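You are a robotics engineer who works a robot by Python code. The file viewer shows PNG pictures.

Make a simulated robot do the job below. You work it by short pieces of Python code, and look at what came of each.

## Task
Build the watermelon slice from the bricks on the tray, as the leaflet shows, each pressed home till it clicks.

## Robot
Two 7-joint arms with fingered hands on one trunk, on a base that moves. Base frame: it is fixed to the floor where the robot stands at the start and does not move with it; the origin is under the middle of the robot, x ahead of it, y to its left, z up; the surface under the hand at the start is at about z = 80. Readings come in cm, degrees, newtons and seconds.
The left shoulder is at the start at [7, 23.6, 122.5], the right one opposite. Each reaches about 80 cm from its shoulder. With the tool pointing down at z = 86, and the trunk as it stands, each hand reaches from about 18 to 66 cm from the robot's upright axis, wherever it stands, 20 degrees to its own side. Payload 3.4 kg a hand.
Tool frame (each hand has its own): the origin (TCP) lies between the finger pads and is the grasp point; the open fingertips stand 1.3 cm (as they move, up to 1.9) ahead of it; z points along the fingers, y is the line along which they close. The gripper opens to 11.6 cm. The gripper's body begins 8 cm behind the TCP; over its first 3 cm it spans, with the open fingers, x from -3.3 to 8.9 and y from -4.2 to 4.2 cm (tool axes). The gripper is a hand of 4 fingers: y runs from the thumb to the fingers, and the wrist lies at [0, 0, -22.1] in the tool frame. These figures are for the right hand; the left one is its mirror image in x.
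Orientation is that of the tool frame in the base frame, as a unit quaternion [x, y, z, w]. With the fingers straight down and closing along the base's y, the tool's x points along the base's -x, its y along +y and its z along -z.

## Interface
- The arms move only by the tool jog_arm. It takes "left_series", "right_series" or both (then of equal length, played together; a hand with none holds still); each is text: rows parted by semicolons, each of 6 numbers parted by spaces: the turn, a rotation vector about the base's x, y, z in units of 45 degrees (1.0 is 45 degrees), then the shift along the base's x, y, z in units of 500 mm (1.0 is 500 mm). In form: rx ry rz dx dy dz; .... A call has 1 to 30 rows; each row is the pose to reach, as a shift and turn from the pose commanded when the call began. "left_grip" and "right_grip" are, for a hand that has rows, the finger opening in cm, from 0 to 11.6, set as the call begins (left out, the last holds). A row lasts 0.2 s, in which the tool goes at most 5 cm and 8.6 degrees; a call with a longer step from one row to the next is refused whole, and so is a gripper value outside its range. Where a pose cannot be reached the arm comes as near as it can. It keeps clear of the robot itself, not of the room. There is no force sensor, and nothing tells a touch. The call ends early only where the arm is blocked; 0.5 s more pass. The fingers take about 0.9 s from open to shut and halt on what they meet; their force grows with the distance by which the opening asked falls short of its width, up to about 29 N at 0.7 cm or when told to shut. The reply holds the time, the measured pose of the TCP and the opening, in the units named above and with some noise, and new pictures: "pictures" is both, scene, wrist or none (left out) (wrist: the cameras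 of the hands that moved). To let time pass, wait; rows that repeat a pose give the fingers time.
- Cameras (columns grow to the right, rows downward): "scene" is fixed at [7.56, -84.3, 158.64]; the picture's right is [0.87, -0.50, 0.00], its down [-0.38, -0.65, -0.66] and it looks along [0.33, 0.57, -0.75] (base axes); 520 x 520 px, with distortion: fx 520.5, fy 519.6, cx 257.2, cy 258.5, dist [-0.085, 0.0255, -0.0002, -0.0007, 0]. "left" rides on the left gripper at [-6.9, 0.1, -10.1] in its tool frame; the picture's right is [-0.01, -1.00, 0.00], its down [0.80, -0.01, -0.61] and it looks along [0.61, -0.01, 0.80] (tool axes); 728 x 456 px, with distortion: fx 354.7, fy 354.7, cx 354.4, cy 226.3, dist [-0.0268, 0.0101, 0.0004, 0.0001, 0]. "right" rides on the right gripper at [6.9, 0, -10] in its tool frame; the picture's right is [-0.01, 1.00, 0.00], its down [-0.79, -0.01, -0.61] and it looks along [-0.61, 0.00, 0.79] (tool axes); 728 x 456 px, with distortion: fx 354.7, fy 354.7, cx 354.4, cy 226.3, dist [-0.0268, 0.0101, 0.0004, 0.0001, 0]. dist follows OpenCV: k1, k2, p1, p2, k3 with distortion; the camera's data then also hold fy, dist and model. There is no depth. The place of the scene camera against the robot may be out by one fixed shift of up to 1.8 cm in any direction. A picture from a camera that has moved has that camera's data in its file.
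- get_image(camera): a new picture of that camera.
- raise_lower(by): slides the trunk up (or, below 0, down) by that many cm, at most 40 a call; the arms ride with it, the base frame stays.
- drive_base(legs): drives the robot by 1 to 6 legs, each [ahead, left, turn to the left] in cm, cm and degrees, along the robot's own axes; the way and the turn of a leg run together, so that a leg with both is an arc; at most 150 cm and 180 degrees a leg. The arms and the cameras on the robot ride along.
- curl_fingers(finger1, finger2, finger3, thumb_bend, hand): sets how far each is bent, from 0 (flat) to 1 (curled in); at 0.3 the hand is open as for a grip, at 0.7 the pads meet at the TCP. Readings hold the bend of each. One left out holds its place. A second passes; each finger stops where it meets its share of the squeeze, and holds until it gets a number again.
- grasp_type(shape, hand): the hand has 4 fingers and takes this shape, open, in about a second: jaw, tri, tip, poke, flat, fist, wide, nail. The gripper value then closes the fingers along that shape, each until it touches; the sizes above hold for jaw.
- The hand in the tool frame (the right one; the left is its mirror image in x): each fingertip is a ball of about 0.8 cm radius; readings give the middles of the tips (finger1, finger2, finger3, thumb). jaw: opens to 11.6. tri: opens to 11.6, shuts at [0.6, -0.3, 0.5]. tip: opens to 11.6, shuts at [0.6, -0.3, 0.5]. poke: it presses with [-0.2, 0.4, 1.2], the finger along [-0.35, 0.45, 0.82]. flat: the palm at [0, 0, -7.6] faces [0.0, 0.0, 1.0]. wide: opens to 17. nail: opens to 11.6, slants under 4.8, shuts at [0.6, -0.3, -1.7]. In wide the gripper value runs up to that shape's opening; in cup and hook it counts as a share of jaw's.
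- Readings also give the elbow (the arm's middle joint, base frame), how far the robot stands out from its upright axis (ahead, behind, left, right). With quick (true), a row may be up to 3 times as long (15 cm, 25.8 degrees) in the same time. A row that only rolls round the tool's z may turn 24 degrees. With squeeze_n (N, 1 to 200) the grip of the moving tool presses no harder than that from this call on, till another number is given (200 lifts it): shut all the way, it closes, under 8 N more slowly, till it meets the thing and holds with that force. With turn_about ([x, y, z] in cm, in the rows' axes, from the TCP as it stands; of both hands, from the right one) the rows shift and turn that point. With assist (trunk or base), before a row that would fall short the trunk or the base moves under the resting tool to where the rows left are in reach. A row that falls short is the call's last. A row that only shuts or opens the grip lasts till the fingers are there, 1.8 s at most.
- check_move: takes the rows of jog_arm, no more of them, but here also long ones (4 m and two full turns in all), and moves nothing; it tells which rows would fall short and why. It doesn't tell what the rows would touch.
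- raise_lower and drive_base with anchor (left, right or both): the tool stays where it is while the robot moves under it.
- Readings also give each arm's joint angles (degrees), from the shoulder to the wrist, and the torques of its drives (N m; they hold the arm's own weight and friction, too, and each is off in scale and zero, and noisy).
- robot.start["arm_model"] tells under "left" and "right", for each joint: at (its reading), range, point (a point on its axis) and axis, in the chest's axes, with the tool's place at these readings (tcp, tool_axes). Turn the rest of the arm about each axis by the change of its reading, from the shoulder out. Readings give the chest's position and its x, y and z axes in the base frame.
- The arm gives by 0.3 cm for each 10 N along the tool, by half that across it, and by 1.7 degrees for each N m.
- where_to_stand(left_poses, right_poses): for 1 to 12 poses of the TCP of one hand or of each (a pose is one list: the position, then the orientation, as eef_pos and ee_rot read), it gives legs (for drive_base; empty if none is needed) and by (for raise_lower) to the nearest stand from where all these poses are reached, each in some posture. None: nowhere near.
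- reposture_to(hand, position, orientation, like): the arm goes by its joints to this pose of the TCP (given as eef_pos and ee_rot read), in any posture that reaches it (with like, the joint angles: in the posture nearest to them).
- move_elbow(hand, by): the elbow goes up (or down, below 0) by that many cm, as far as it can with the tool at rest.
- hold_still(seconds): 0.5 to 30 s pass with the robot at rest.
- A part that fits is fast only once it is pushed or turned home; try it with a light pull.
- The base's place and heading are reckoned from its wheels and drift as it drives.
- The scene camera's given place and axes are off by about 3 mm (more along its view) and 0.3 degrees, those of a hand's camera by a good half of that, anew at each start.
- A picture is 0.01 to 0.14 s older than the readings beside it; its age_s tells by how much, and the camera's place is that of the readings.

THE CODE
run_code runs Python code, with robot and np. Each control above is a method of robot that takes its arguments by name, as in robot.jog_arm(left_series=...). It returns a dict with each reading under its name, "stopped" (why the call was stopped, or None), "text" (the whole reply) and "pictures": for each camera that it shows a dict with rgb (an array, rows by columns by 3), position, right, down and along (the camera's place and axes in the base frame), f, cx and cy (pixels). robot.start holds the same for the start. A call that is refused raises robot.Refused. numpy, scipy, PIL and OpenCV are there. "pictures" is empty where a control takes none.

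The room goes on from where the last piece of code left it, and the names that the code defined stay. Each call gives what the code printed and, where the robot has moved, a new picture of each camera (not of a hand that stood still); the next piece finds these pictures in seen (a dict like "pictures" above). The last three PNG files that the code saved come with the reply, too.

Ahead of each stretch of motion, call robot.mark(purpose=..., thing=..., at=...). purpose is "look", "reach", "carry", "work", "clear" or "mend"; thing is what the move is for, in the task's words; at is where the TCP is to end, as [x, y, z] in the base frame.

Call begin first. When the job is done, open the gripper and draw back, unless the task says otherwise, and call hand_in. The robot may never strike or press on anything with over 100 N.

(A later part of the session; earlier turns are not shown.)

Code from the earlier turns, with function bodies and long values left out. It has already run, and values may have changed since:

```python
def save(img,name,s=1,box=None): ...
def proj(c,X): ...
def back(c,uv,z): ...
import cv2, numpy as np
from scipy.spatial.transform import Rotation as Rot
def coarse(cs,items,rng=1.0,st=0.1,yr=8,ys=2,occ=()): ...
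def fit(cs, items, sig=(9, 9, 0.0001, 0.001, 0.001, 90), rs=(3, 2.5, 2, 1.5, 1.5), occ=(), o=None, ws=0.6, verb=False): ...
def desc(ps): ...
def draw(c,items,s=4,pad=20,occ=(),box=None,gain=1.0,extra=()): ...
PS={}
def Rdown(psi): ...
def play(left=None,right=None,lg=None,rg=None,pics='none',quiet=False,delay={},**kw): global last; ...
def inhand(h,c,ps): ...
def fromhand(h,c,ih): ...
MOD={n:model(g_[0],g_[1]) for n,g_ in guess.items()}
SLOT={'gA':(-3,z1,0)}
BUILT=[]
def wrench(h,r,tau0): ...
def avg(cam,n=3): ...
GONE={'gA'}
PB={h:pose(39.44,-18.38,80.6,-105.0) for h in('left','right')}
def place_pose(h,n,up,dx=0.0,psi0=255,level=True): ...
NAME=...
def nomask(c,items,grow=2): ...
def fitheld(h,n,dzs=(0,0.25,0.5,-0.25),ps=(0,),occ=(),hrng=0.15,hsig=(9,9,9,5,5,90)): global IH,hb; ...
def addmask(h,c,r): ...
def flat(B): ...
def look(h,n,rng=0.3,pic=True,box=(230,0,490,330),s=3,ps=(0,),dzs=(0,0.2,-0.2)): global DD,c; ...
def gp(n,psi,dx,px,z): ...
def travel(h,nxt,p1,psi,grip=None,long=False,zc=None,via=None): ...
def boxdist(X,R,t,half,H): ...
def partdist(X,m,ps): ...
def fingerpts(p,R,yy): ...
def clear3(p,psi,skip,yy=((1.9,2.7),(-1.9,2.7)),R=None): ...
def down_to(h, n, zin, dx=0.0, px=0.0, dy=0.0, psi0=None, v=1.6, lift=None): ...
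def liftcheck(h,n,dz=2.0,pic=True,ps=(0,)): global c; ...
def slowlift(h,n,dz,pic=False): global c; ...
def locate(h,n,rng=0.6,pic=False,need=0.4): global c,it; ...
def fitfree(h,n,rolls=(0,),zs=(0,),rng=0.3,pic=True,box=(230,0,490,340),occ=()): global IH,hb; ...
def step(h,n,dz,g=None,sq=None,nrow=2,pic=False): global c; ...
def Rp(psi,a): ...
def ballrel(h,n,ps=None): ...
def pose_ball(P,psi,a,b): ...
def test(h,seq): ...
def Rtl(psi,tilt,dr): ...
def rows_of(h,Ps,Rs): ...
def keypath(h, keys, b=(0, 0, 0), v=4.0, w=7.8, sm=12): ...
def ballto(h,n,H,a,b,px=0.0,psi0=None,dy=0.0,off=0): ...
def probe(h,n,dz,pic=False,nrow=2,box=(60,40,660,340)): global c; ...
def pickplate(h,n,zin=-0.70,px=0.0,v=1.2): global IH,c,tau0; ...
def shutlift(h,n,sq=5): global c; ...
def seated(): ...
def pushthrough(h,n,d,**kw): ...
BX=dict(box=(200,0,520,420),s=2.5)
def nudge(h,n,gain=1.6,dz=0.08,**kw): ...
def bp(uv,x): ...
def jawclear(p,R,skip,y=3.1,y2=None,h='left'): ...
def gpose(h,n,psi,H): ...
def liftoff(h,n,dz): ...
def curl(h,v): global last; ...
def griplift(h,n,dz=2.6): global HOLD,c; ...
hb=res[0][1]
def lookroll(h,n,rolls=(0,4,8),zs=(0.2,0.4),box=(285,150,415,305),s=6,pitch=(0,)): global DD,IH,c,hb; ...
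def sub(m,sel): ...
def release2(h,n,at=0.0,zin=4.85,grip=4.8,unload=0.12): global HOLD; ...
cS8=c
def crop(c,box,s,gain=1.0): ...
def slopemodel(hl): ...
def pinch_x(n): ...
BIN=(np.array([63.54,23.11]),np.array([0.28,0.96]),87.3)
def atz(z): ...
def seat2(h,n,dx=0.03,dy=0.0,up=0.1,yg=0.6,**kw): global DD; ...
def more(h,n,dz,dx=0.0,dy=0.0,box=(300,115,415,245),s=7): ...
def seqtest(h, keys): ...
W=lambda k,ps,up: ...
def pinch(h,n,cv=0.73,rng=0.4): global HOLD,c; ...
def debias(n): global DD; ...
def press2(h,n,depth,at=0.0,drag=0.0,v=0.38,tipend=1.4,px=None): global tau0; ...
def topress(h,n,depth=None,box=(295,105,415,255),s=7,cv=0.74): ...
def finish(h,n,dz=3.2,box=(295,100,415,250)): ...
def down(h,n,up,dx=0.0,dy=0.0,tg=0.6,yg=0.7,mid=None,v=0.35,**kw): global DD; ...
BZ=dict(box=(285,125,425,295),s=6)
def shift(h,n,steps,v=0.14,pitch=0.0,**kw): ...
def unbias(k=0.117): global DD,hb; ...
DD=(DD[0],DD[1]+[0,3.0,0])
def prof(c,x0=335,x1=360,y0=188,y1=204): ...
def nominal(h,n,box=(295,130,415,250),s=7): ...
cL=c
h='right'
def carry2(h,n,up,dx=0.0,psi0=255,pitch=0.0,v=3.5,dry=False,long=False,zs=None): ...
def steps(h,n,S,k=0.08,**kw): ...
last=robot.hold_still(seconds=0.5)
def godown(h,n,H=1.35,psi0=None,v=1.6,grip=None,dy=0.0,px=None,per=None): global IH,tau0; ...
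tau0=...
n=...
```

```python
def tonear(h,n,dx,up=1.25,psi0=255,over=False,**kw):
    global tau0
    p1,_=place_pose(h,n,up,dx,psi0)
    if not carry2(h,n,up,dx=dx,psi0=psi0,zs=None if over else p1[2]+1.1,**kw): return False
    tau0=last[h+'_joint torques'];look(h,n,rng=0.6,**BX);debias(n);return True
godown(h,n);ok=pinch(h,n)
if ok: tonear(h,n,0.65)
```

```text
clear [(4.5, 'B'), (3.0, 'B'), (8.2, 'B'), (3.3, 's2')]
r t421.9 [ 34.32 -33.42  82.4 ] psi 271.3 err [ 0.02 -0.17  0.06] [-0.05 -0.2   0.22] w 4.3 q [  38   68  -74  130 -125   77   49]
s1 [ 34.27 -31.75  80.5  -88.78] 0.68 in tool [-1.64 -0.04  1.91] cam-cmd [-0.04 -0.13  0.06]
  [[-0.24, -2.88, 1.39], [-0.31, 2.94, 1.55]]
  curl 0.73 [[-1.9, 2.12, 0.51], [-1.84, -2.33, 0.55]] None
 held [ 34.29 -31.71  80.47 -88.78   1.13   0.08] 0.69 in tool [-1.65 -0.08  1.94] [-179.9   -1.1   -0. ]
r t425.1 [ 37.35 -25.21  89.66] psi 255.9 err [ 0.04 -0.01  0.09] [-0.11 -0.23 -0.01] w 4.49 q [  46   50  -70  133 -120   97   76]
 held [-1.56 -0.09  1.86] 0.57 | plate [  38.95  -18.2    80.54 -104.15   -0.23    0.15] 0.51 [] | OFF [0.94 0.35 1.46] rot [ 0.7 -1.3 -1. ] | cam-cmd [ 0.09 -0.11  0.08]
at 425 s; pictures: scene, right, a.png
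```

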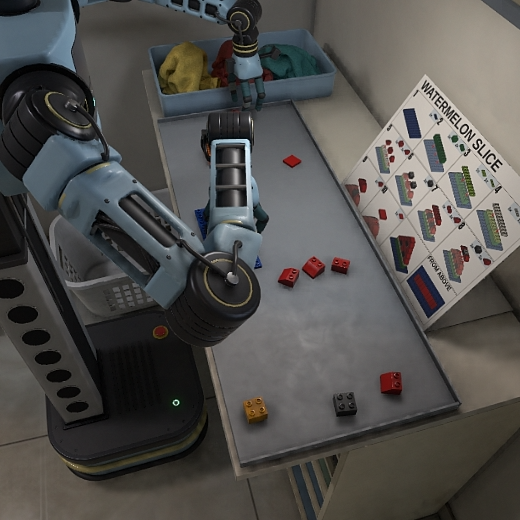

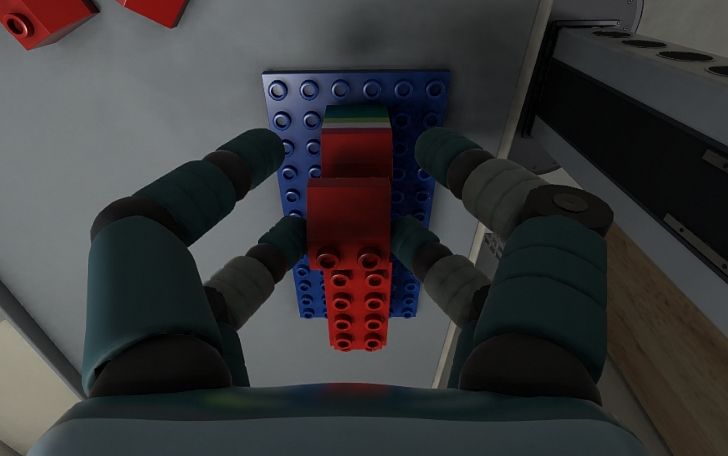

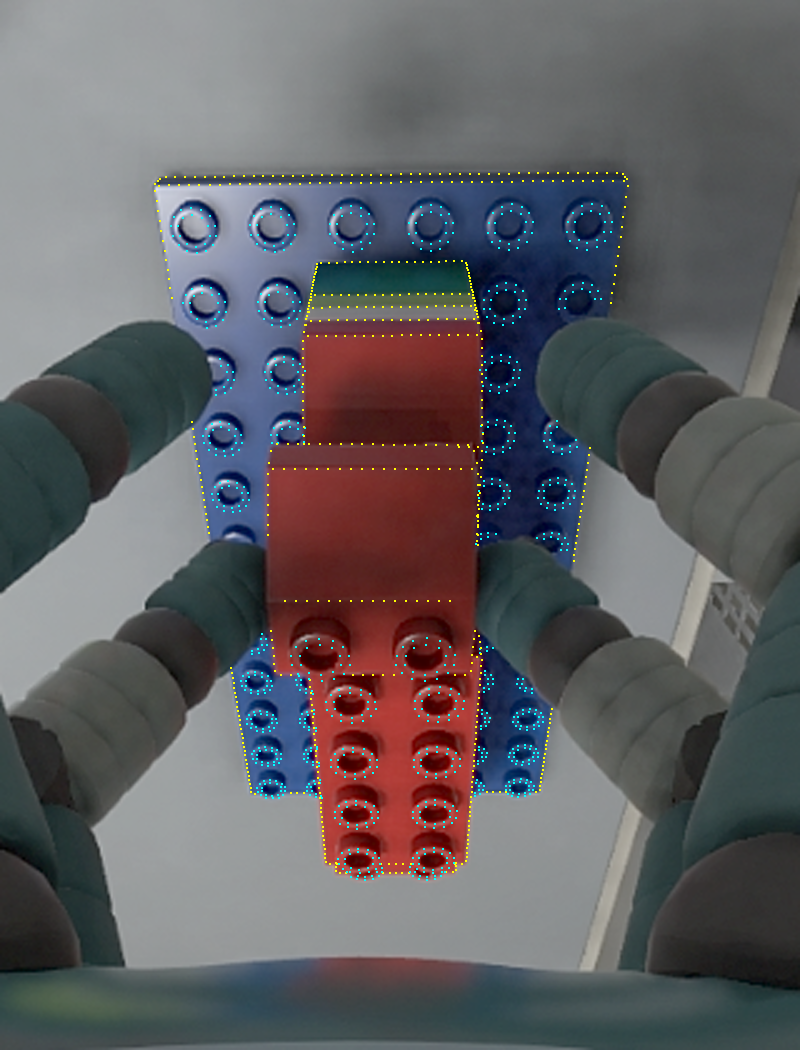

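```python
c=avg(h,10);addmask(h,c,last);cm=nomask(c,hb,1)
IHp=(Rot.from_euler('xyz',[-179.9,-1.1,0],degrees=True).as_matrix(),np.array([-1.65,-0.08,1.94]))
A=[(MOD[n],fromhand(h,c,IHp))]
for nm,b0 in(('pick',A),('now',hb)):
    b,i1=fit([cm],b0,sig=(9,9,9,5,5,90),rs=(1.5,1.5,1.2,1.2));ih=inhand(h,c,b[0][1]);print(nm,i1['good'],i1['rms'],ih[1].round(2),Rot.from_matrix(ih[0]).as_euler('xyz',degrees=True).round(1))
save(np.hstack([draw(c,A,s=6,box=(295,165,405,285),gain=2.0),draw(c,hb,s=6,box=(295,165,405,285),gain=2.0)]),'a.png')
```

```text
pick 0.55 0.34 [-1.64 -0.08  1.91] [179.8  -2.5   0.2]
now 0.59 0.31 [-1.55 -0.08  1.84] [-179.6    1.4    0.9]
at 425 s; pictures: a.png
```

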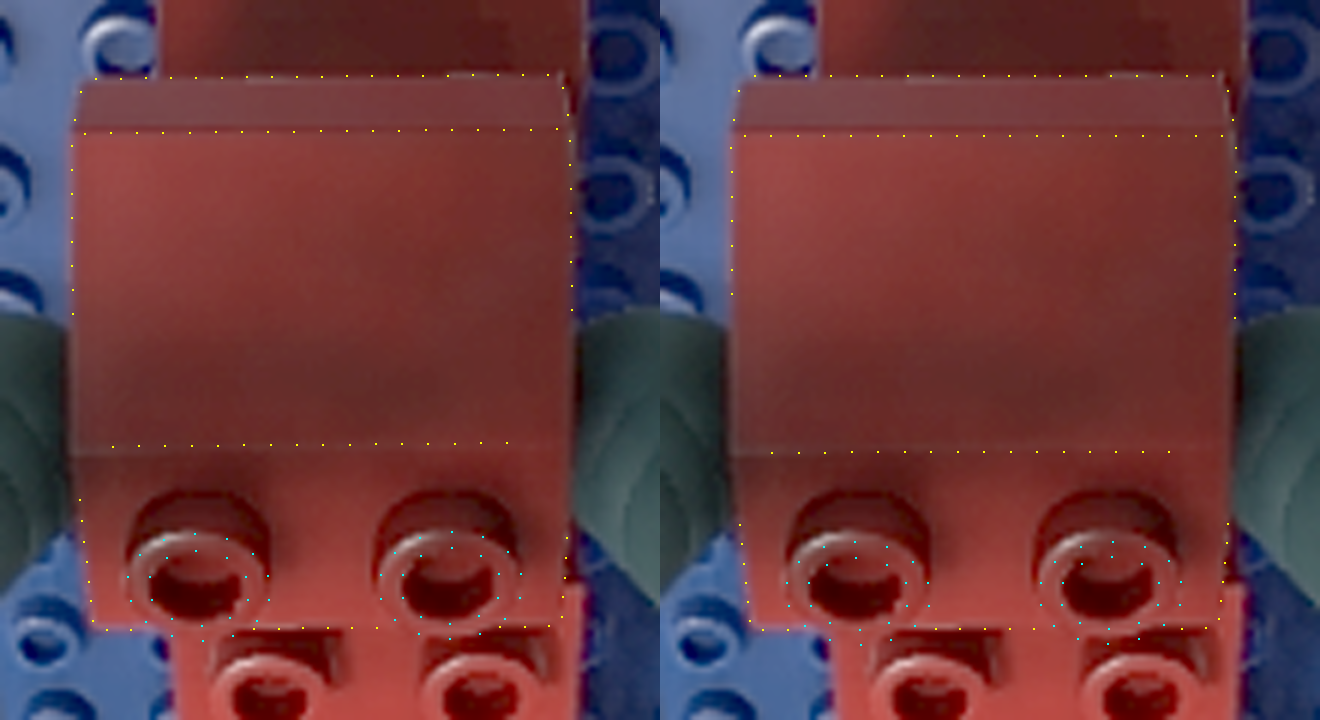

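```python
def slopemodel2(hl,xr):
    m=slopemodel(hl);P=m['P'];n0,d0=m['planes'][2]
    on=(np.abs(P@n0-d0)<1e-4)&(m['K']==0)&(P[:,0]>-1e-6)
    top=(m['K']==0)&(np.abs(P[:,2]-1.92)<1e-6)&(P[:,0]<-1e-6)
    P[on,0]=xr+(1.575-xr)*P[on,0]/1.575;P[top,0]=xr+(-1.575-xr)*P[top,0]/-1.575
    k=(1.92-hl)/(1.575-xr);n1=np.array([k,0,1])/np.hypot(k,1)
    t=(np.abs(m['T'][:,0])>0.1)&(np.abs(m['T'][:,2])>0.1)&(m['K']==0);m['T'][t]=np.array([1,0,-k])/np.hypot(k,1)*np.sign(m['T'][t,:1])
    for N in('N1','N2'): m[N][np.abs(m[N]@n0-1)<1e-5]=n1
    m['planes'][2]=(n1,n1@[xr,0,1.92]);return m
for xr in(0,-0.025,-0.05,-0.075):
  for hl in(0.70,0.74):
    m=slopemodel2(hl,xr)
    b,i1=fit([cS8],[(m,(PS['s8'][0],np.array([66.76,14.94,80.45])))],sig=(9,9,9,20,20,90));o=[i1['good'],i1['rms'],desc(b[0][1])[4]]
    b,i1=fit([cL],[(m,PS['s7'])],sig=(9,9,9,20,20,90));o+=[i1['good'],i1['rms'],desc(b[0][1])[4]]
    for b0 in(A,hb):
        b,i1=fit([cm],[(m,b0[0][1])],sig=(9,9,9,5,5,90));ih=inhand(h,c,b[0][1]);o+=[i1['good'],ih[1][[0,2]].round(2),Rot.from_matrix(ih[0]).as_euler('xyz',degrees=True)[1].round(1)]
    print(xr,hl,*o)
```

```text
0 0.7 0.76 0.23 -0.51 0.69 0.22 0.86 0.58 [-1.56  1.85] 1.6 0.59 [-1.55  1.85] 1.8
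0 0.74 0.76 0.22 -0.15 0.68 0.23 1.55 0.57 [-1.64  1.92] -1.6 0.56 [-1.62  1.91] -0.8
-0.025 0.7 0.76 0.23 -0.14 0.69 0.22 1.0 0.58 [-1.57  1.87] 1.2 0.58 [-1.57  1.87] 1.3
-0.025 0.74 0.76 0.21 0.19 0.69 0.23 1.5 0.57 [-1.6   1.89] -0.1 0.58 [-1.59  1.88] 0.3
-0.05 0.7 0.76 0.24 -0.12 0.68 0.22 0.99 0.57 [-1.61  1.9 ] -0.0 0.56 [-1.61  1.9 ] 0.1
-0.05 0.74 0.76 0.22 0.38 0.67 0.24 1.52 0.57 [-1.62  1.9 ] -0.5 0.58 [-1.61  1.9 ] -0.4
-0.075 0.7 0.74 0.24 -0.32 0.68 0.22 1.07 0.55 [-1.63  1.91] -1.5 0.54 [-1.63  1.91] -1.3
-0.075 0.74 0.74 0.23 0.26 0.67 0.23 1.71 0.6 [-1.63  1.91] -1.2 0.6 [-1.63  1.91] -1.1
at 425 s; pictures: none, as the robot has not moved
```

```python
MS=slopemodel2(0.72,-0.05)
for k in MOD:
    if MOD[k]['kind']=='slope': MOD[k]=MS
def debias(n):
    global DD
    if MOD[n]['kind']=='slope': DD=(DD[0],DD[1]-[0,0.6*(1 if SLOT[n][2]==0 else -1),0])
IH=IHp;look(h,n,pic=False);debias(n)
down(h,n,0.68,dx=0.06,tg=0.5,yg=0.6,mid=1.0,**BZ);debias(n)
```

```text
held [-1.61 -0.09  1.9 ] 0.57 | plate [  38.95  -18.2    80.54 -104.15   -0.24    0.15] 0.5 [] | OFF [0.89 0.35 1.42] rot [ 0.7  0.2 -0.7] | cam-cmd [ 0.09 -0.11  0.08]
r t426.5 [ 37.37 -24.38  88.84] psi 256.4 err [ 0.17 -0.06  0.02] [ 0.12 -0.25 -0.03] w 4.49 q [  46   49  -70  132 -121   96   76]
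 held [-1.62 -0.07  1.91] 0.6 | plate [  38.83  -18.25   80.44 -104.13   -0.27    0.05] 0.48 [] | OFF [ 0.04 -0.05  0.69] rot [-0.4  1.   0.4] | cam-cmd [-0.04 -0.15  0.  ]
 F [ 0.3 -0.  -0. ]
at 426 s; pictures: scene, right, a.png
```

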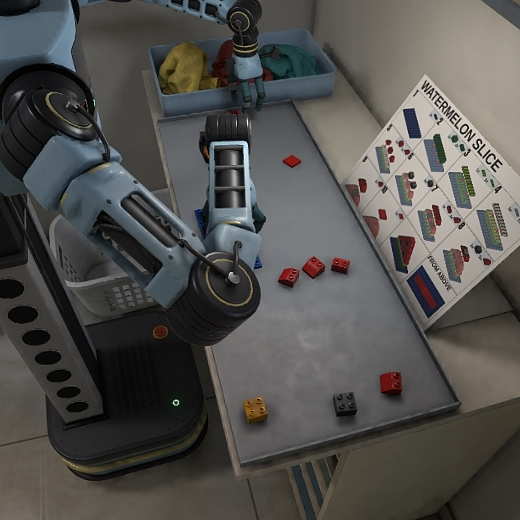

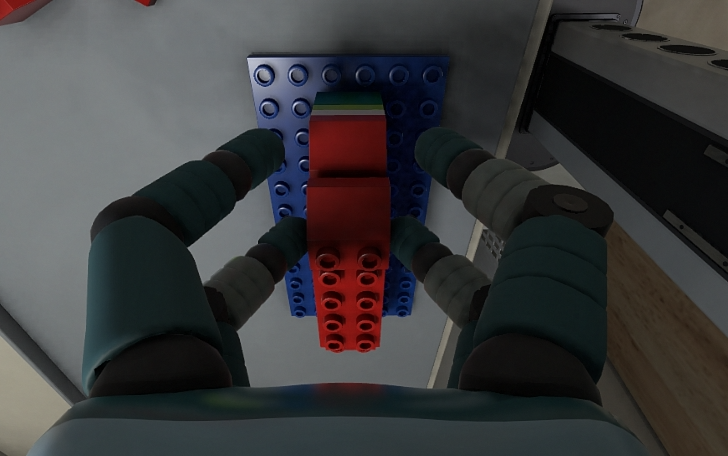

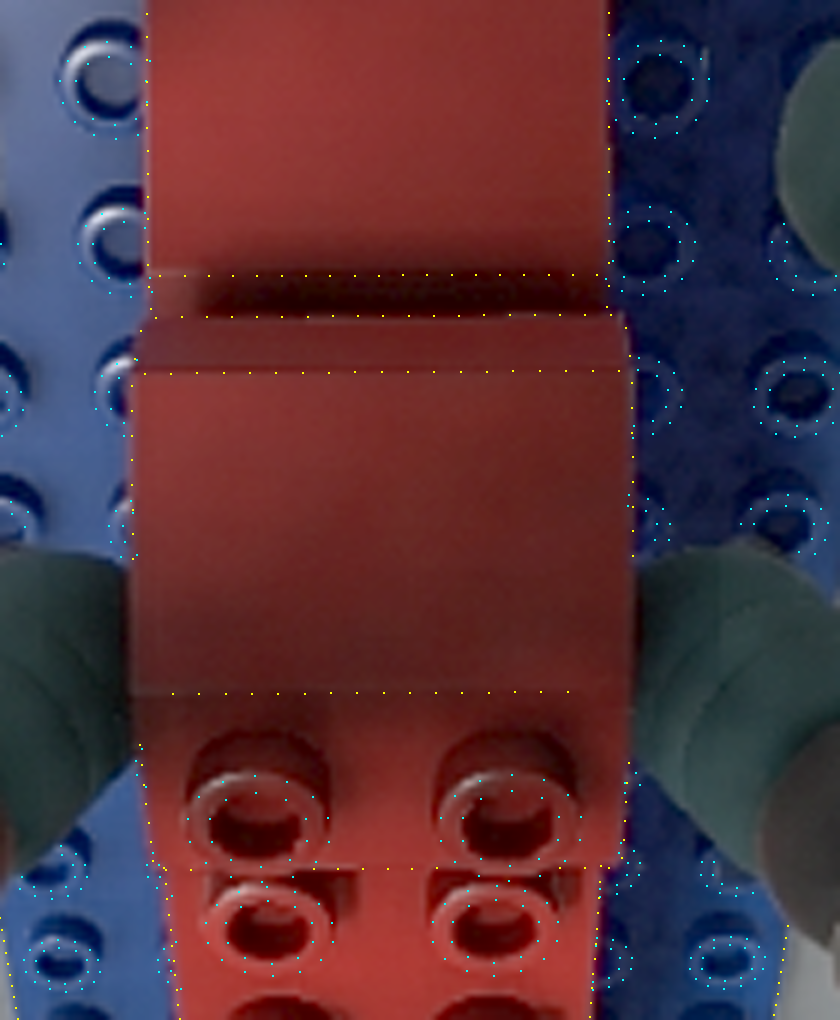

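```python
seat2(h,n,dx=-0.025,dy=0.0,**BZ);a=atz(0.38)
if np.abs(a).max()<0.05: topress(h,n);o=nominal(h,n,box=(295,110,415,240))
```

```text
r t427.5 [ 37.26 -24.45  88.39] psi 256.4 err [ 0.01 -0.19  0.16] [ 0.33 -0.26  0.21] w 4.49 q [  45   49  -71  132 -122   95   76]
 held [-1.6  -0.12  1.83] 0.63 | plate [  38.78  -18.13   80.55 -104.18   -0.33    0.12] 0.49 [] | OFF [-0.02  0.01  0.32] rot [ 0.2 -0.1 -0.2] | cam-cmd [-0.13 -0.01  0.25]
 F [ 1.4 -0.2  3.4] at contact height [ 0.024 -0.   ]
r t430.2 [ 37.25 -24.3   91.34] psi 255.8 err [-0.14 -0.15 -0.01] [-0.27 -0.21 -0.36] w 4.8 q [  48   48  -68  134 -118  100   79]
  curl 0.74 [[-1.91, 1.01, 0.28], [-1.95, -1.24, 0.27]] None
   0.67 [array([-0.02, -0.05,  0.39]), array([-1.97,  0.84,  1.05])]
   0.67 [array([-0.02, -0.06,  0.39]), array([-2.06,  0.87,  1.08])]
  in tool [-1.56  0.04  4.64] plate 0.5 cam-cmd [-0.08 -0.13 -0.01]
  before press [-0.023 -0.013]
r t433.6 [ 37.48 -24.21  89.79] psi 256.1 err [0.13 0.16 0.85] [ 0.73 -0.74 -0.04] w 5.01 q [  46   49  -69  132 -120   97   77]
 F [ 0.9  3.4 25.2] [[-1.97, 0.47, 0.07], [-1.91, -0.69, 0.07]] None
   0.88 [array([-0.09, -0.  ,  0.04]), array([ 0.56,  4.62, -0.05])]
   0.87 [array([-0.08, -0.02,  0.04]), array([0.08, 4.41, 0.21])]
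   0.87 [array([-0.09, -0.01,  0.05]), array([0.16, 4.59, 0.17])]
  in tool [-1.46  0.03  3.58] plate 0.51 cam-cmd [0.06 0.2  0.89]
 level fit [(0.79, array([-0.002, -0.008, -0.005])), (0.77, array([-0.002, -0.008, -0.005]))]
at 434 s; pictures: scene, right, a.png, b.png
```

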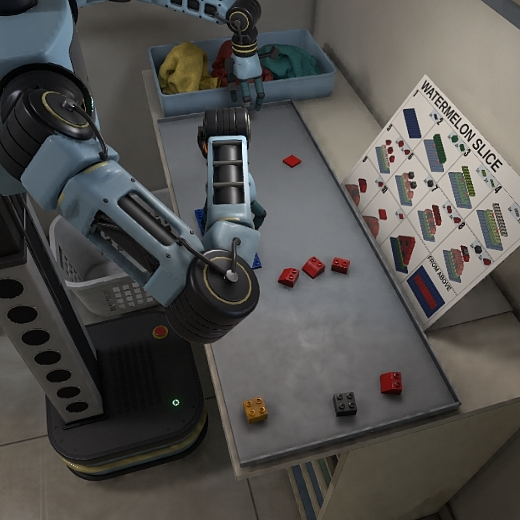

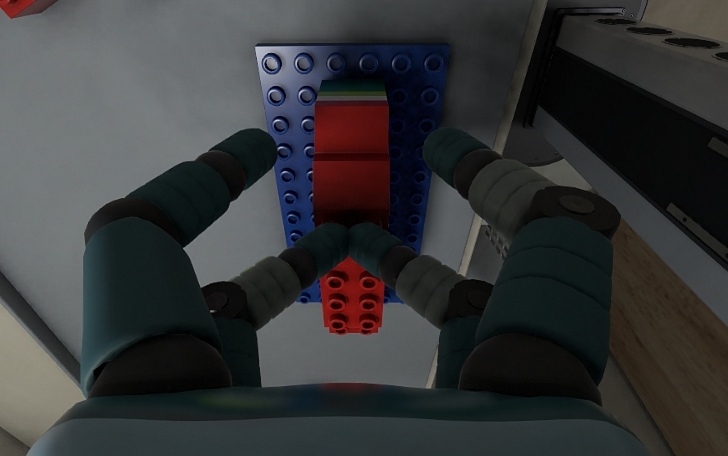

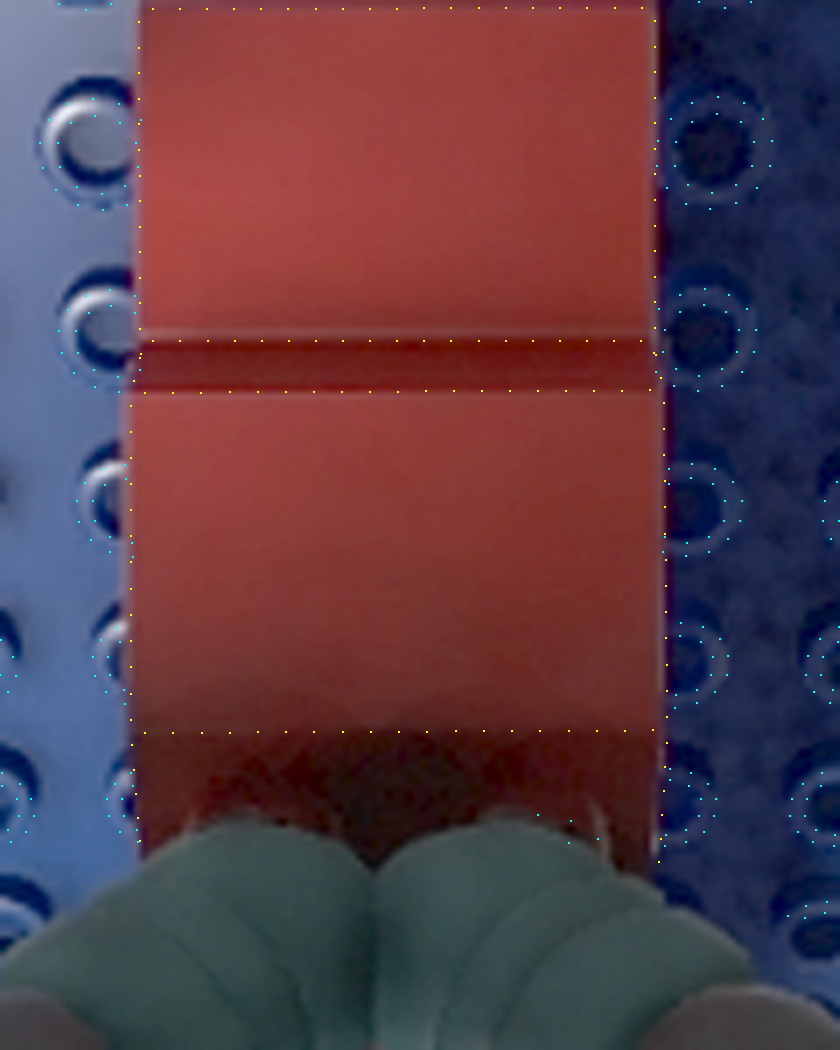

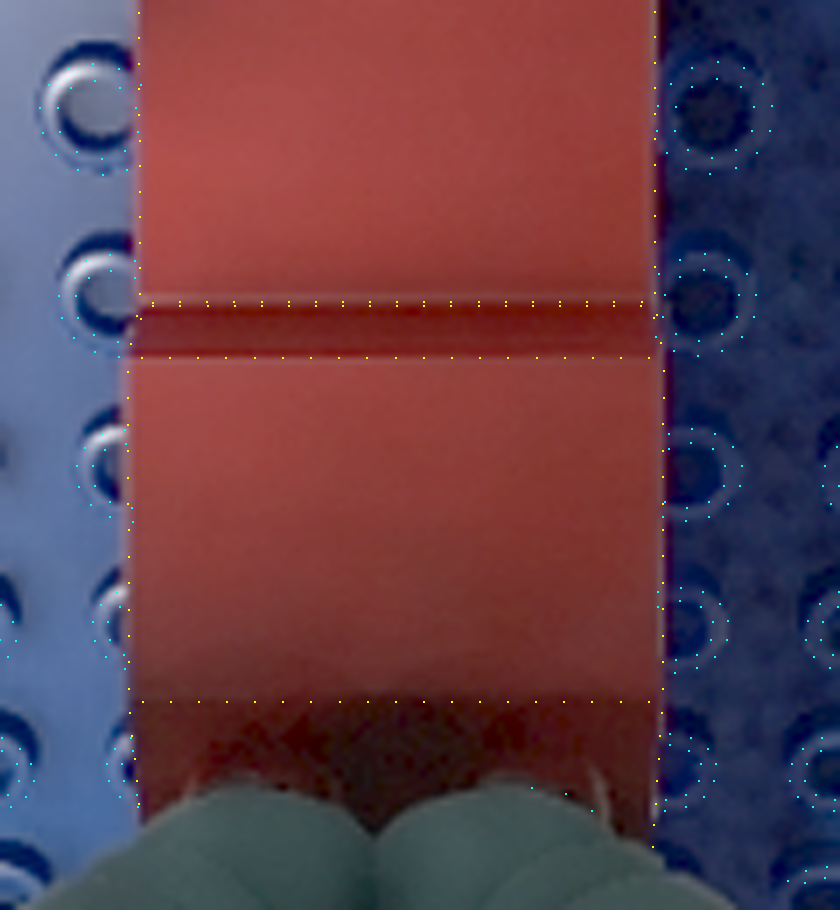

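```python
liftoff(h,n,3.4);lookroll(h,n,rolls=(0,),zs=(0,0.1),pitch=(0,3),box=(295,110,415,250),s=7);o=nominal(h,n,box=(295,110,415,250))
```

```text
0.7 [array([ 0.04, -0.03,  0.24]), array([-1.08,  3.19,  0.6 ])]
   0.7 [array([ 0.04, -0.02,  0.24]), array([-0.94,  3.14,  0.52])]
   0.68 [array([-0.04, -0.01, -0.04]), array([-0.16,  1.  ,  0.04])]
  in tool [-1.69  0.09  5.87] plate 0.52 cam-cmd [-0.02 -0.26  0.1 ]
 level fit [(0.71, array([-0.001, -0.004, -0.015])), (0.71, array([-0.001, -0.003, -0.013]))]
at 435 s; pictures: scene, right, a.png, b.png
```

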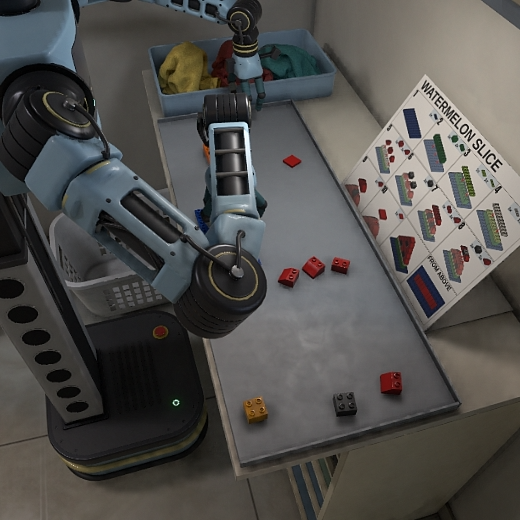

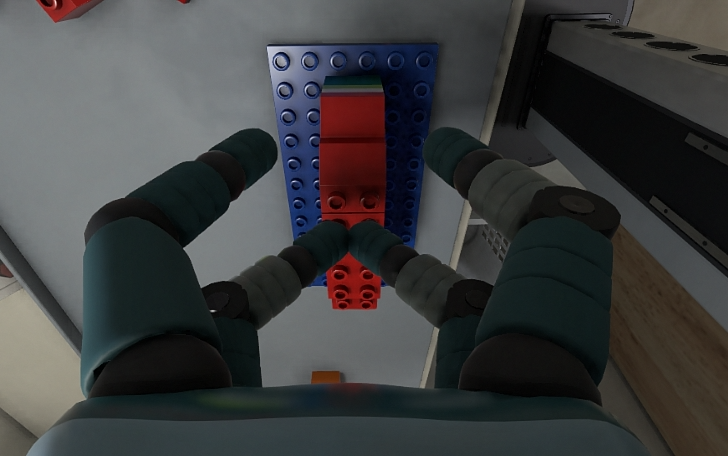

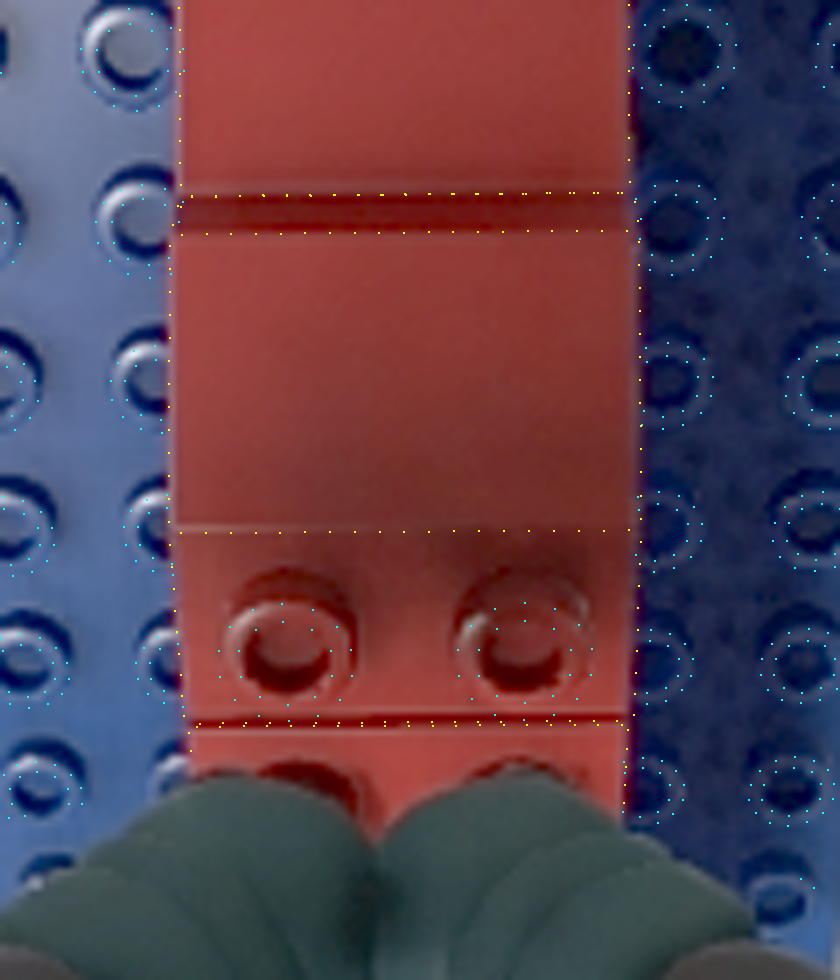

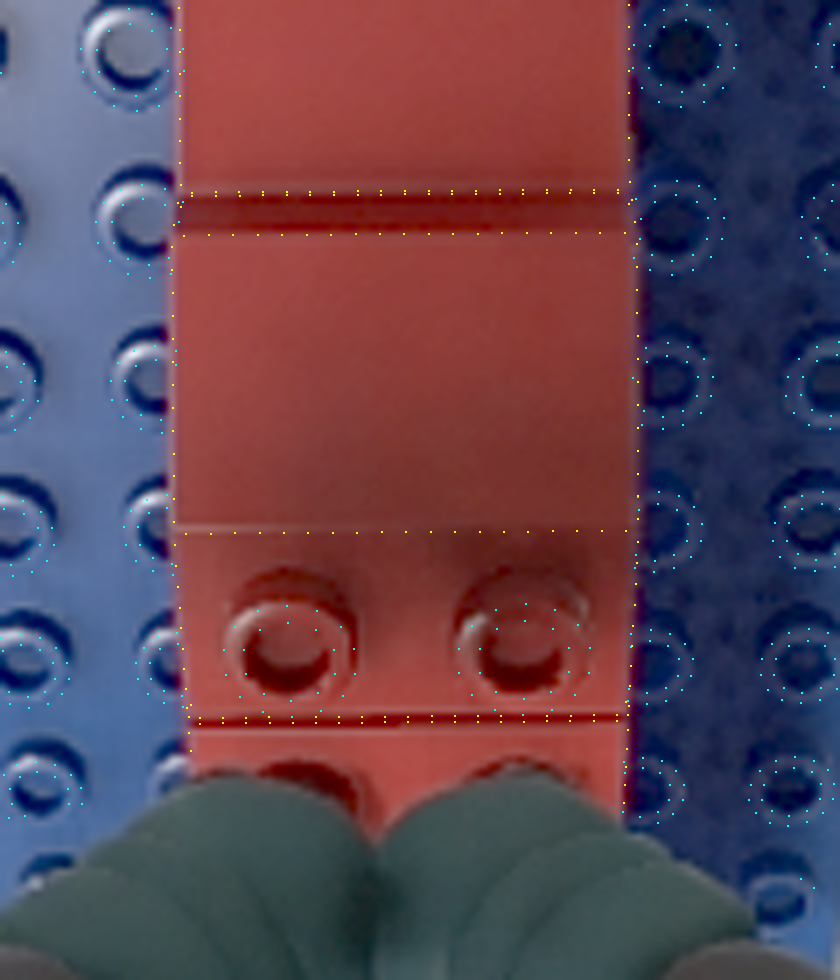

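```python
BUILT.append(n);GONE.add(n)
n='k2';print(jawclear(gpose(h,n,245,1.35),Rdown(245),n,y=3.0,h=h))
travel(h,n,gpose(h,n,245,4.4),245,grip=4.4);locate(h,n,rng=0.8,need=0.3);cR=c
h='left';n='s7';locate(h,n,need=0.3);cL=c
print('rim',[back(c,np.array(p,float),87.3).round(1) for p in((119,0),(135,185))],(back(c,np.array([119.,0]),87.3)[:2]@BIN[1]).round(2),(BIN[0]@BIN[1]).round(2))
print('lip',[((back(c,np.array(p,float),81.4)-PS[n][1])@PS[n][0]).round(2) for p in((229,30),(233,330))])
```

```text
[(7.6, 'ye'), (2.6, 's6'), (8.5, 'ye'), (5.4, 's6')]
r t437.8 [ 36.79 -63.11  85.47] psi 245.3 err [-0.17 -0.16 -0.01] [ 0.12 -0.19  0.25] w 4.32 q [ 37  83 -58  88 -95  69  16]
k2 [ 37.88 -60.72  80.49 -24.71] 0.57 in tool [-2.71  0.07  5.07] cam-cmd [-0.17 -0.25  0.08]
s7 [61.33 18.67 80.46 -4.3 ] 0.69 in tool [1.76 2.46 6.58] cam-cmd [-0.2   0.2  -0.04]
rim [array([69.3, 21. , 87.3]), array([64.5, 22.8, 87.3])] 39.57 39.98
lip [array([6.3 , 2.36, 0.94]), array([-12.48,   6.03,   0.94])]
at 438 s; pictures: scene, right
```

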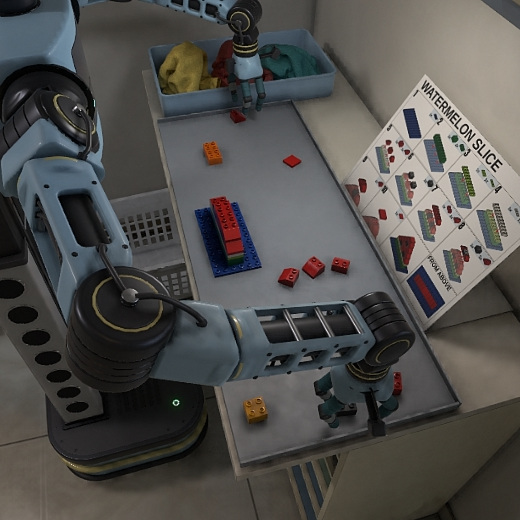

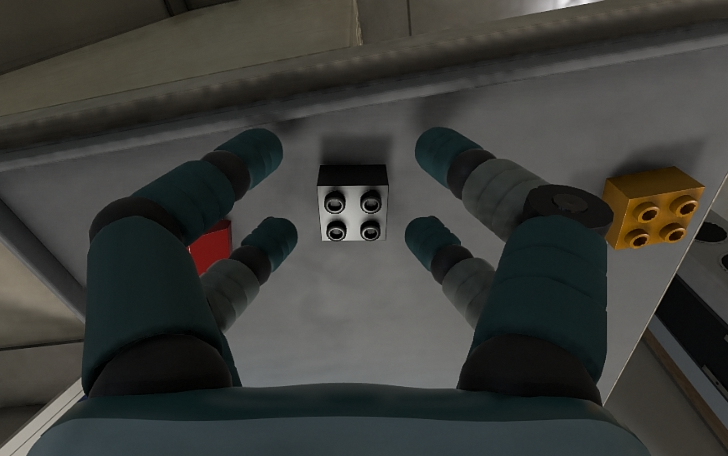

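```python
robot.mark(purpose='reach',thing=NAME[n],at=(gpose(h,n,175.7,1.4)-Rdown(175.7)@[0,2.6,0]).round(1).tolist())
curl(h,0.40);y2=last[h+'_fingertips'][1][1]
godown(h,n,H=2.95,dy=y2-2.62,px=-0.2,v=1.3)
a=crop(c,(150,60,350,300),4,2.0).copy();R_,t_=PS[n]
for z,col in((0.94,(0,255,255)),(0,(255,255,0))):
    Q=np.array([[-0.2+0.8*np.cos(t),2.62+0.8*np.sin(t),z] for t in np.linspace(0,6.28,24)])@R_.T+t_
    for u in proj(c,Q): cv2.circle(a,(int((u[0]-150+.5)*4),int((u[1]-60+.5)*4)),1,col,-1)
save(a,'a.png')
```

```text
curl 0.4 [[1.87, 4.94, 0.48], [1.9, -5.04, 0.55]] None
 clear [(1.0, 'bin'), (9.1, 'or'), (0.6, 'bin'), (8.5, 'bin')]
l t439.9 [62.89 16.19 83.84] psi 175.9 err [-0.16  0.17 -0.11] [-0.15 -0.24 -0.03] w 4.56 q [  59   59  -78   92 -106   75  -48]
s7 [61.47 18.67 80.63 -4.23] 0.69 in tool [1.67 2.32 3.35] cam-cmd [-0.08  0.22  0.03]
  [[-0.25, 2.74, 2.84], [-0.18, -7.42, 2.83]]
at 440 s; pictures: scene, left, a.png
```

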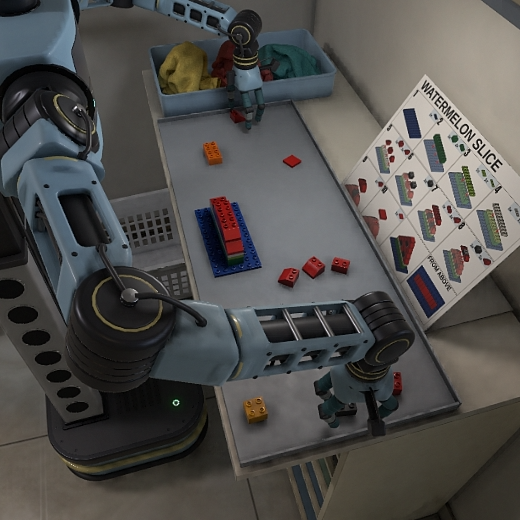

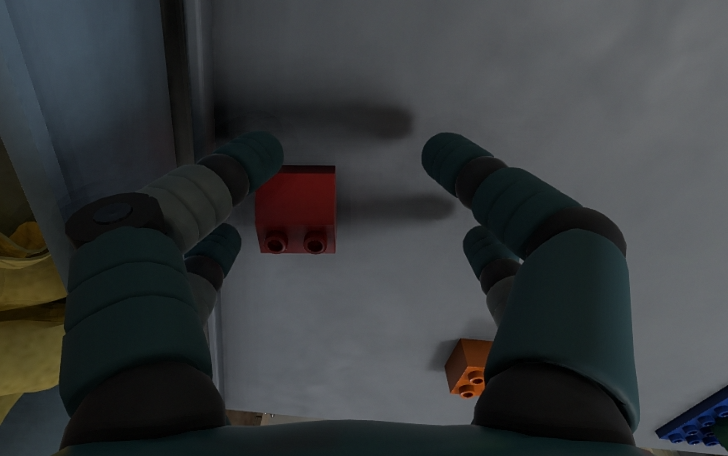

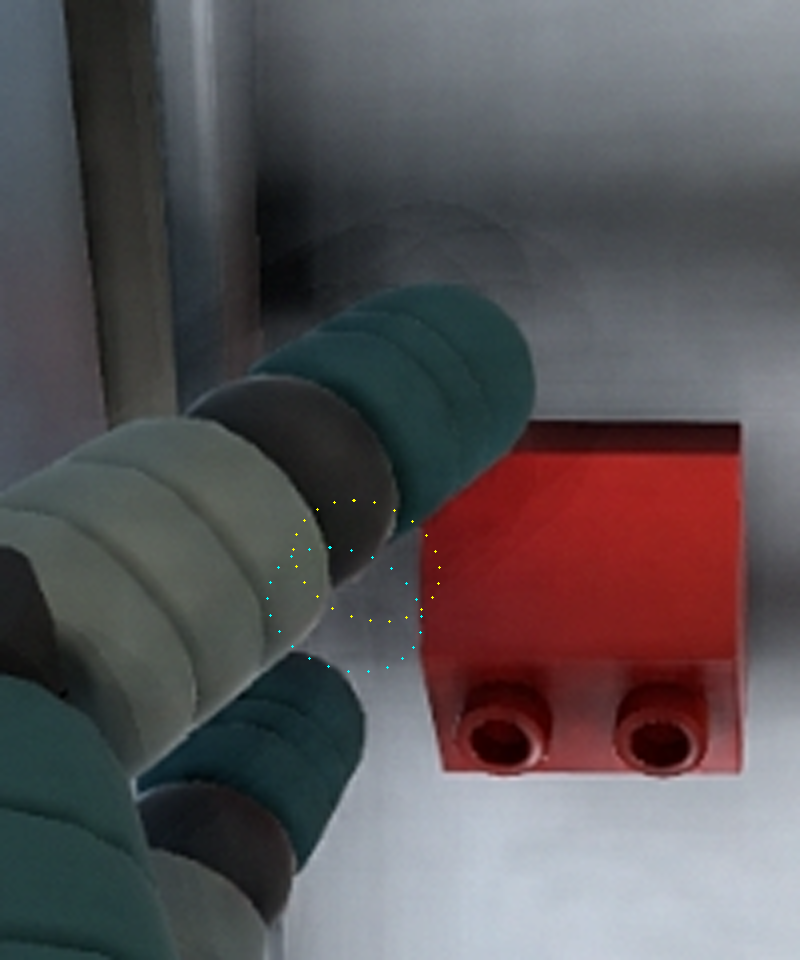

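```python
R_,t_=PS[n]
L=[((back(c,np.array(p,float),t_[2])-t_)@R_) for p in((213,20),(215,125),(224,385))];print(np.round(L,2))
yl=np.interp(-0.2,[L[2][0],L[1][0]],[L[2][1],L[1][1]]);print('lip at pinch',yl)
yb=min(2.74,(1.575+yl)/2+0.03);print(yb)
if yl>3.45:
    y2=last[h+'_fingertips'][1][1]
    godown(h,n,H=1.47,dy=y2-yb,px=-0.2,v=0.8);print(wrench(h,last,tau0)[0])
```

```text
[[  6.81   2.29   0.  ]
 [  3.25   3.02   0.  ]
 [-16.     6.8   -0.  ]]
lip at pinch 3.6959917913556097
2.6654958956778048
 clear [(0.9, 'bin'), (9.1, 'bin'), (0.5, 'bin'), (8.4, 'bin')]
l t440.7 [63.01 15.97 82.52] psi 175.9 err [-0.06  0.03 -0.05] [-0.15 -0.17  0.02] w 4.56 q [  58   58  -79   90 -107   74  -48]
s7 [61.43 18.65 80.57 -4.1 ] 0.7 in tool [1.76 2.4  2.07] cam-cmd [-0.06  0.2   0.07]
  [[-0.16, 2.67, 1.56], [-0.11, -7.49, 1.56]]
[0. 0. 0.]
at 441 s; pictures: scene, left
```

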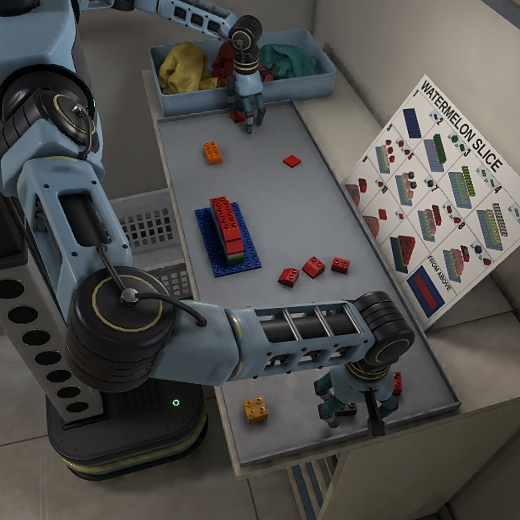

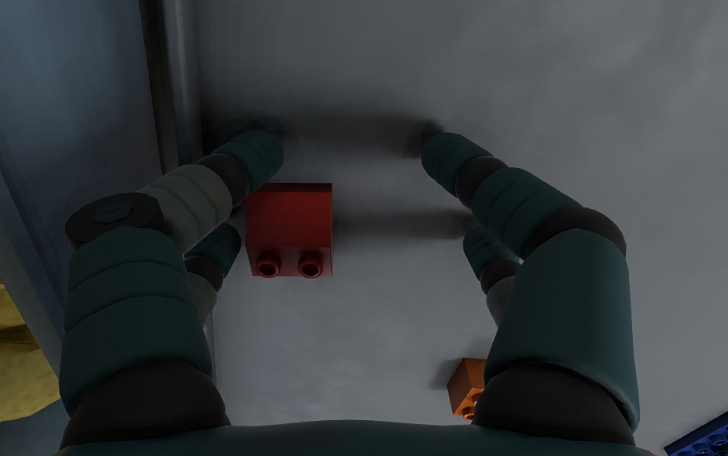

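```python
play(**{h:np.array([[0,0,0,0,0,-0.16/50]])})
curl(h,0.76)
if last[h+'_fingertips'][1][1]-last[h+'_fingertips'][2][1]>4.55: last=robot.hold_still(seconds=0.5);print(last[h+'_fingertips'])
HOLD=True;IH=(IH[0],np.array([IH[1][0],0,1.9]))
c=avg(h,3);addmask(h,c,last)
b0=[(MOD[n],fromhand(h,c,IH))];cm=nomask(c,b0,2);b=coarse([cm],b0,rng=0.5,st=0.1,yr=16,ys=2);IH=inhand(h,c,b[0][1])
i1=fitheld(h,n,dzs=(0,));print(' held',desc(hb[0][1]),i1['good'],'in tool',IH[1].round(2),Rot.from_matrix(IH[0]).as_euler('xyz',degrees=True).round(1))
save(draw(c,hb,s=4,gain=1.8,pad=40),'a.png')
```

```text
l t441.2 [63.05 16.   82.4 ] psi 175.9 err [-0.02  0.06 -0.01] [-0.15 -0.17  0.02] w 4.56 q [  58   58  -79   90 -107   74  -48]
  curl 0.76 [[1.89, 2.38, 0.49], [1.99, -2.37, 0.49]] None
[[-1.91, 3.04, 0.5], [1.92, 2.2, 0.39], [1.89, -2.18, 0.42], [-1.94, -3.03, 0.56]]
 held [61.3  16.36 80.54 -1.44  1.8   0.67] 0.7 in tool [1.71 0.09 1.89] [-179.4   -1.8  177.3]
at 443 s; pictures: scene, a.png
```

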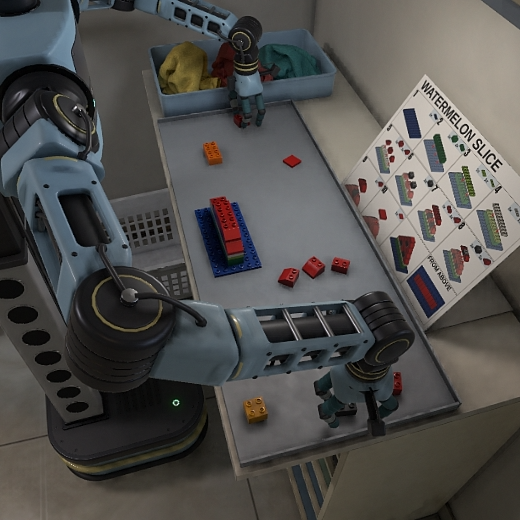

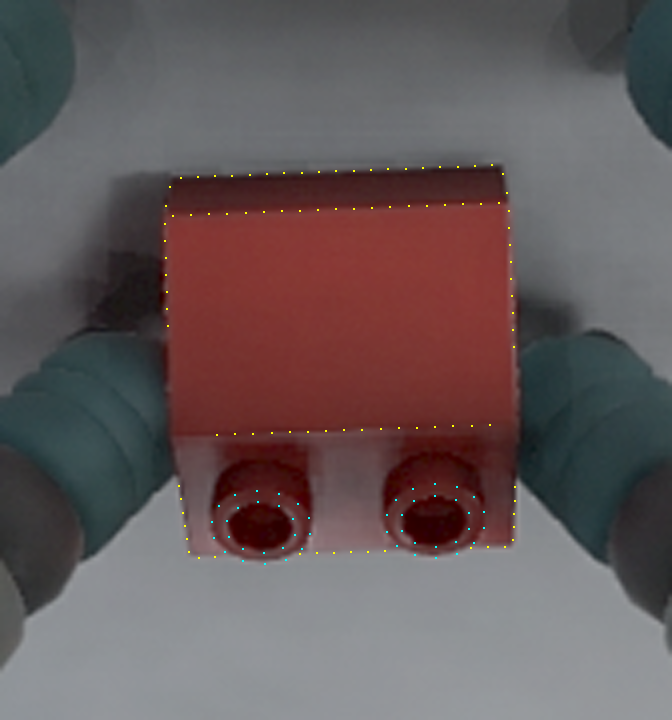

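```python
MS=slopemodel2(0.72,-0.035)
for k in MOD:
    if MOD[k]['kind']=='slope': MOD[k]=MS
def debias(n):
    global DD
    if MOD[n]['kind']=='slope': DD=(DD[0],DD[1]-[0,0.9*(1 if SLOT[n][2]==0 else -1),0])
IHp=IH;print(SLOT[n])
if tonear(h,n,-0.65): print(Rot.from_matrix(IH[0]).as_euler('xyz',degrees=True).round(1))
```

```text
(-3, 5.76, 180)
l t446.3 [ 40.71 -11.55  89.58] psi 253.4 err [-0.07 -0.18  0.03] [ 0.04 -0.25  0.09] w 4.56 q [  56   20  -81  115 -120  100   87]
 held [1.73 0.11 1.91] 0.69 | plate [  38.68  -18.33   80.57 -103.98    0.13    0.12] 0.48 [(0.35, [-0.22, -0.0, -0.08])] | OFF [-0.9  -0.02  1.4 ] rot [-1.7 -2.4 -1.1] | cam-cmd [-0.17  0.19  0.11]
[-178.4   -2.4  178.4]
at 446 s; pictures: scene, left, a.png
```

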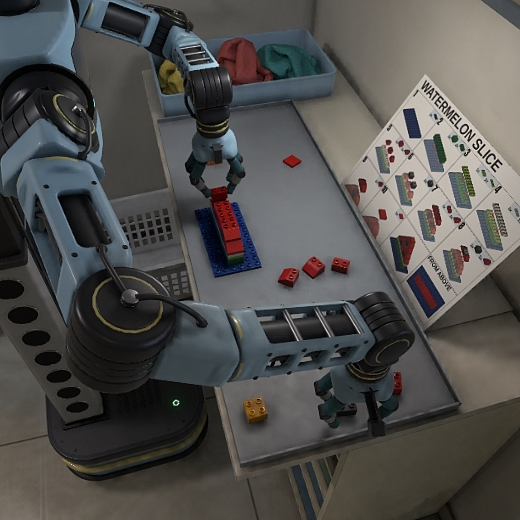

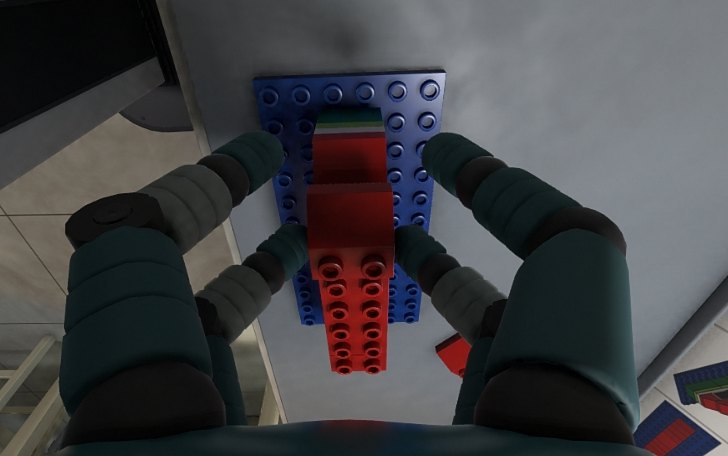

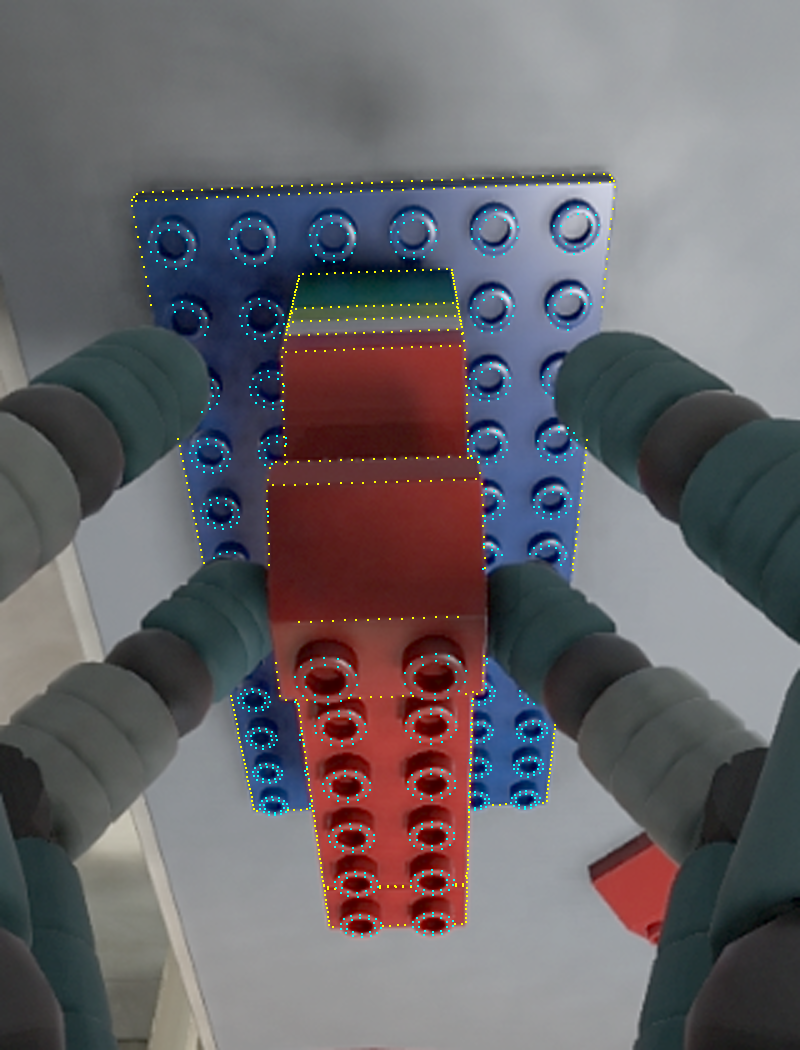

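```python
def deroll(k=0.75):
    # roll and yaw trade off in the fit (turn about the picture's vertical); pull the roll toward level
    global DD
    a=np.array(c['down'])@PB[h][0];w=a/a[0]*DD[1][0]*k
    DD=(DD[0]-[0,np.radians(w[0])*1.2,0],DD[1]-w);print('  derolled',DD[0].round(2),DD[1].round(1))
deroll()
down(h,n,0.66,dx=-0.06,tg=0.6,yg=0.8,mid=1.0,**BZ);debias(n);deroll()
```

```text
derolled [-0.9  0.   1.4] [-0.4 -1.6 -0.2]
l t447.6 [ 40.45 -12.18  88.85] psi 253.4 err [-0.11  0.03  0.02] [ 0.2  -0.18 -0.04] w 4.56 q [  56   18  -82  113 -122  100   87]
 held [1.72 0.1  1.9 ] 0.65 | plate [  38.68  -18.34   80.57 -103.97    0.15    0.07] 0.49 [] | OFF [-0.16 -0.08  0.57] rot [-1.2 -1.7 -0.8] | cam-cmd [-0.21  0.28  0.  ]
 F [ 0.3 -0.1 -0.2]
  derolled [-0.16 -0.06  0.57] [-0.3 -0.8 -0.2]
at 448 s; pictures: scene, left, a.png
```

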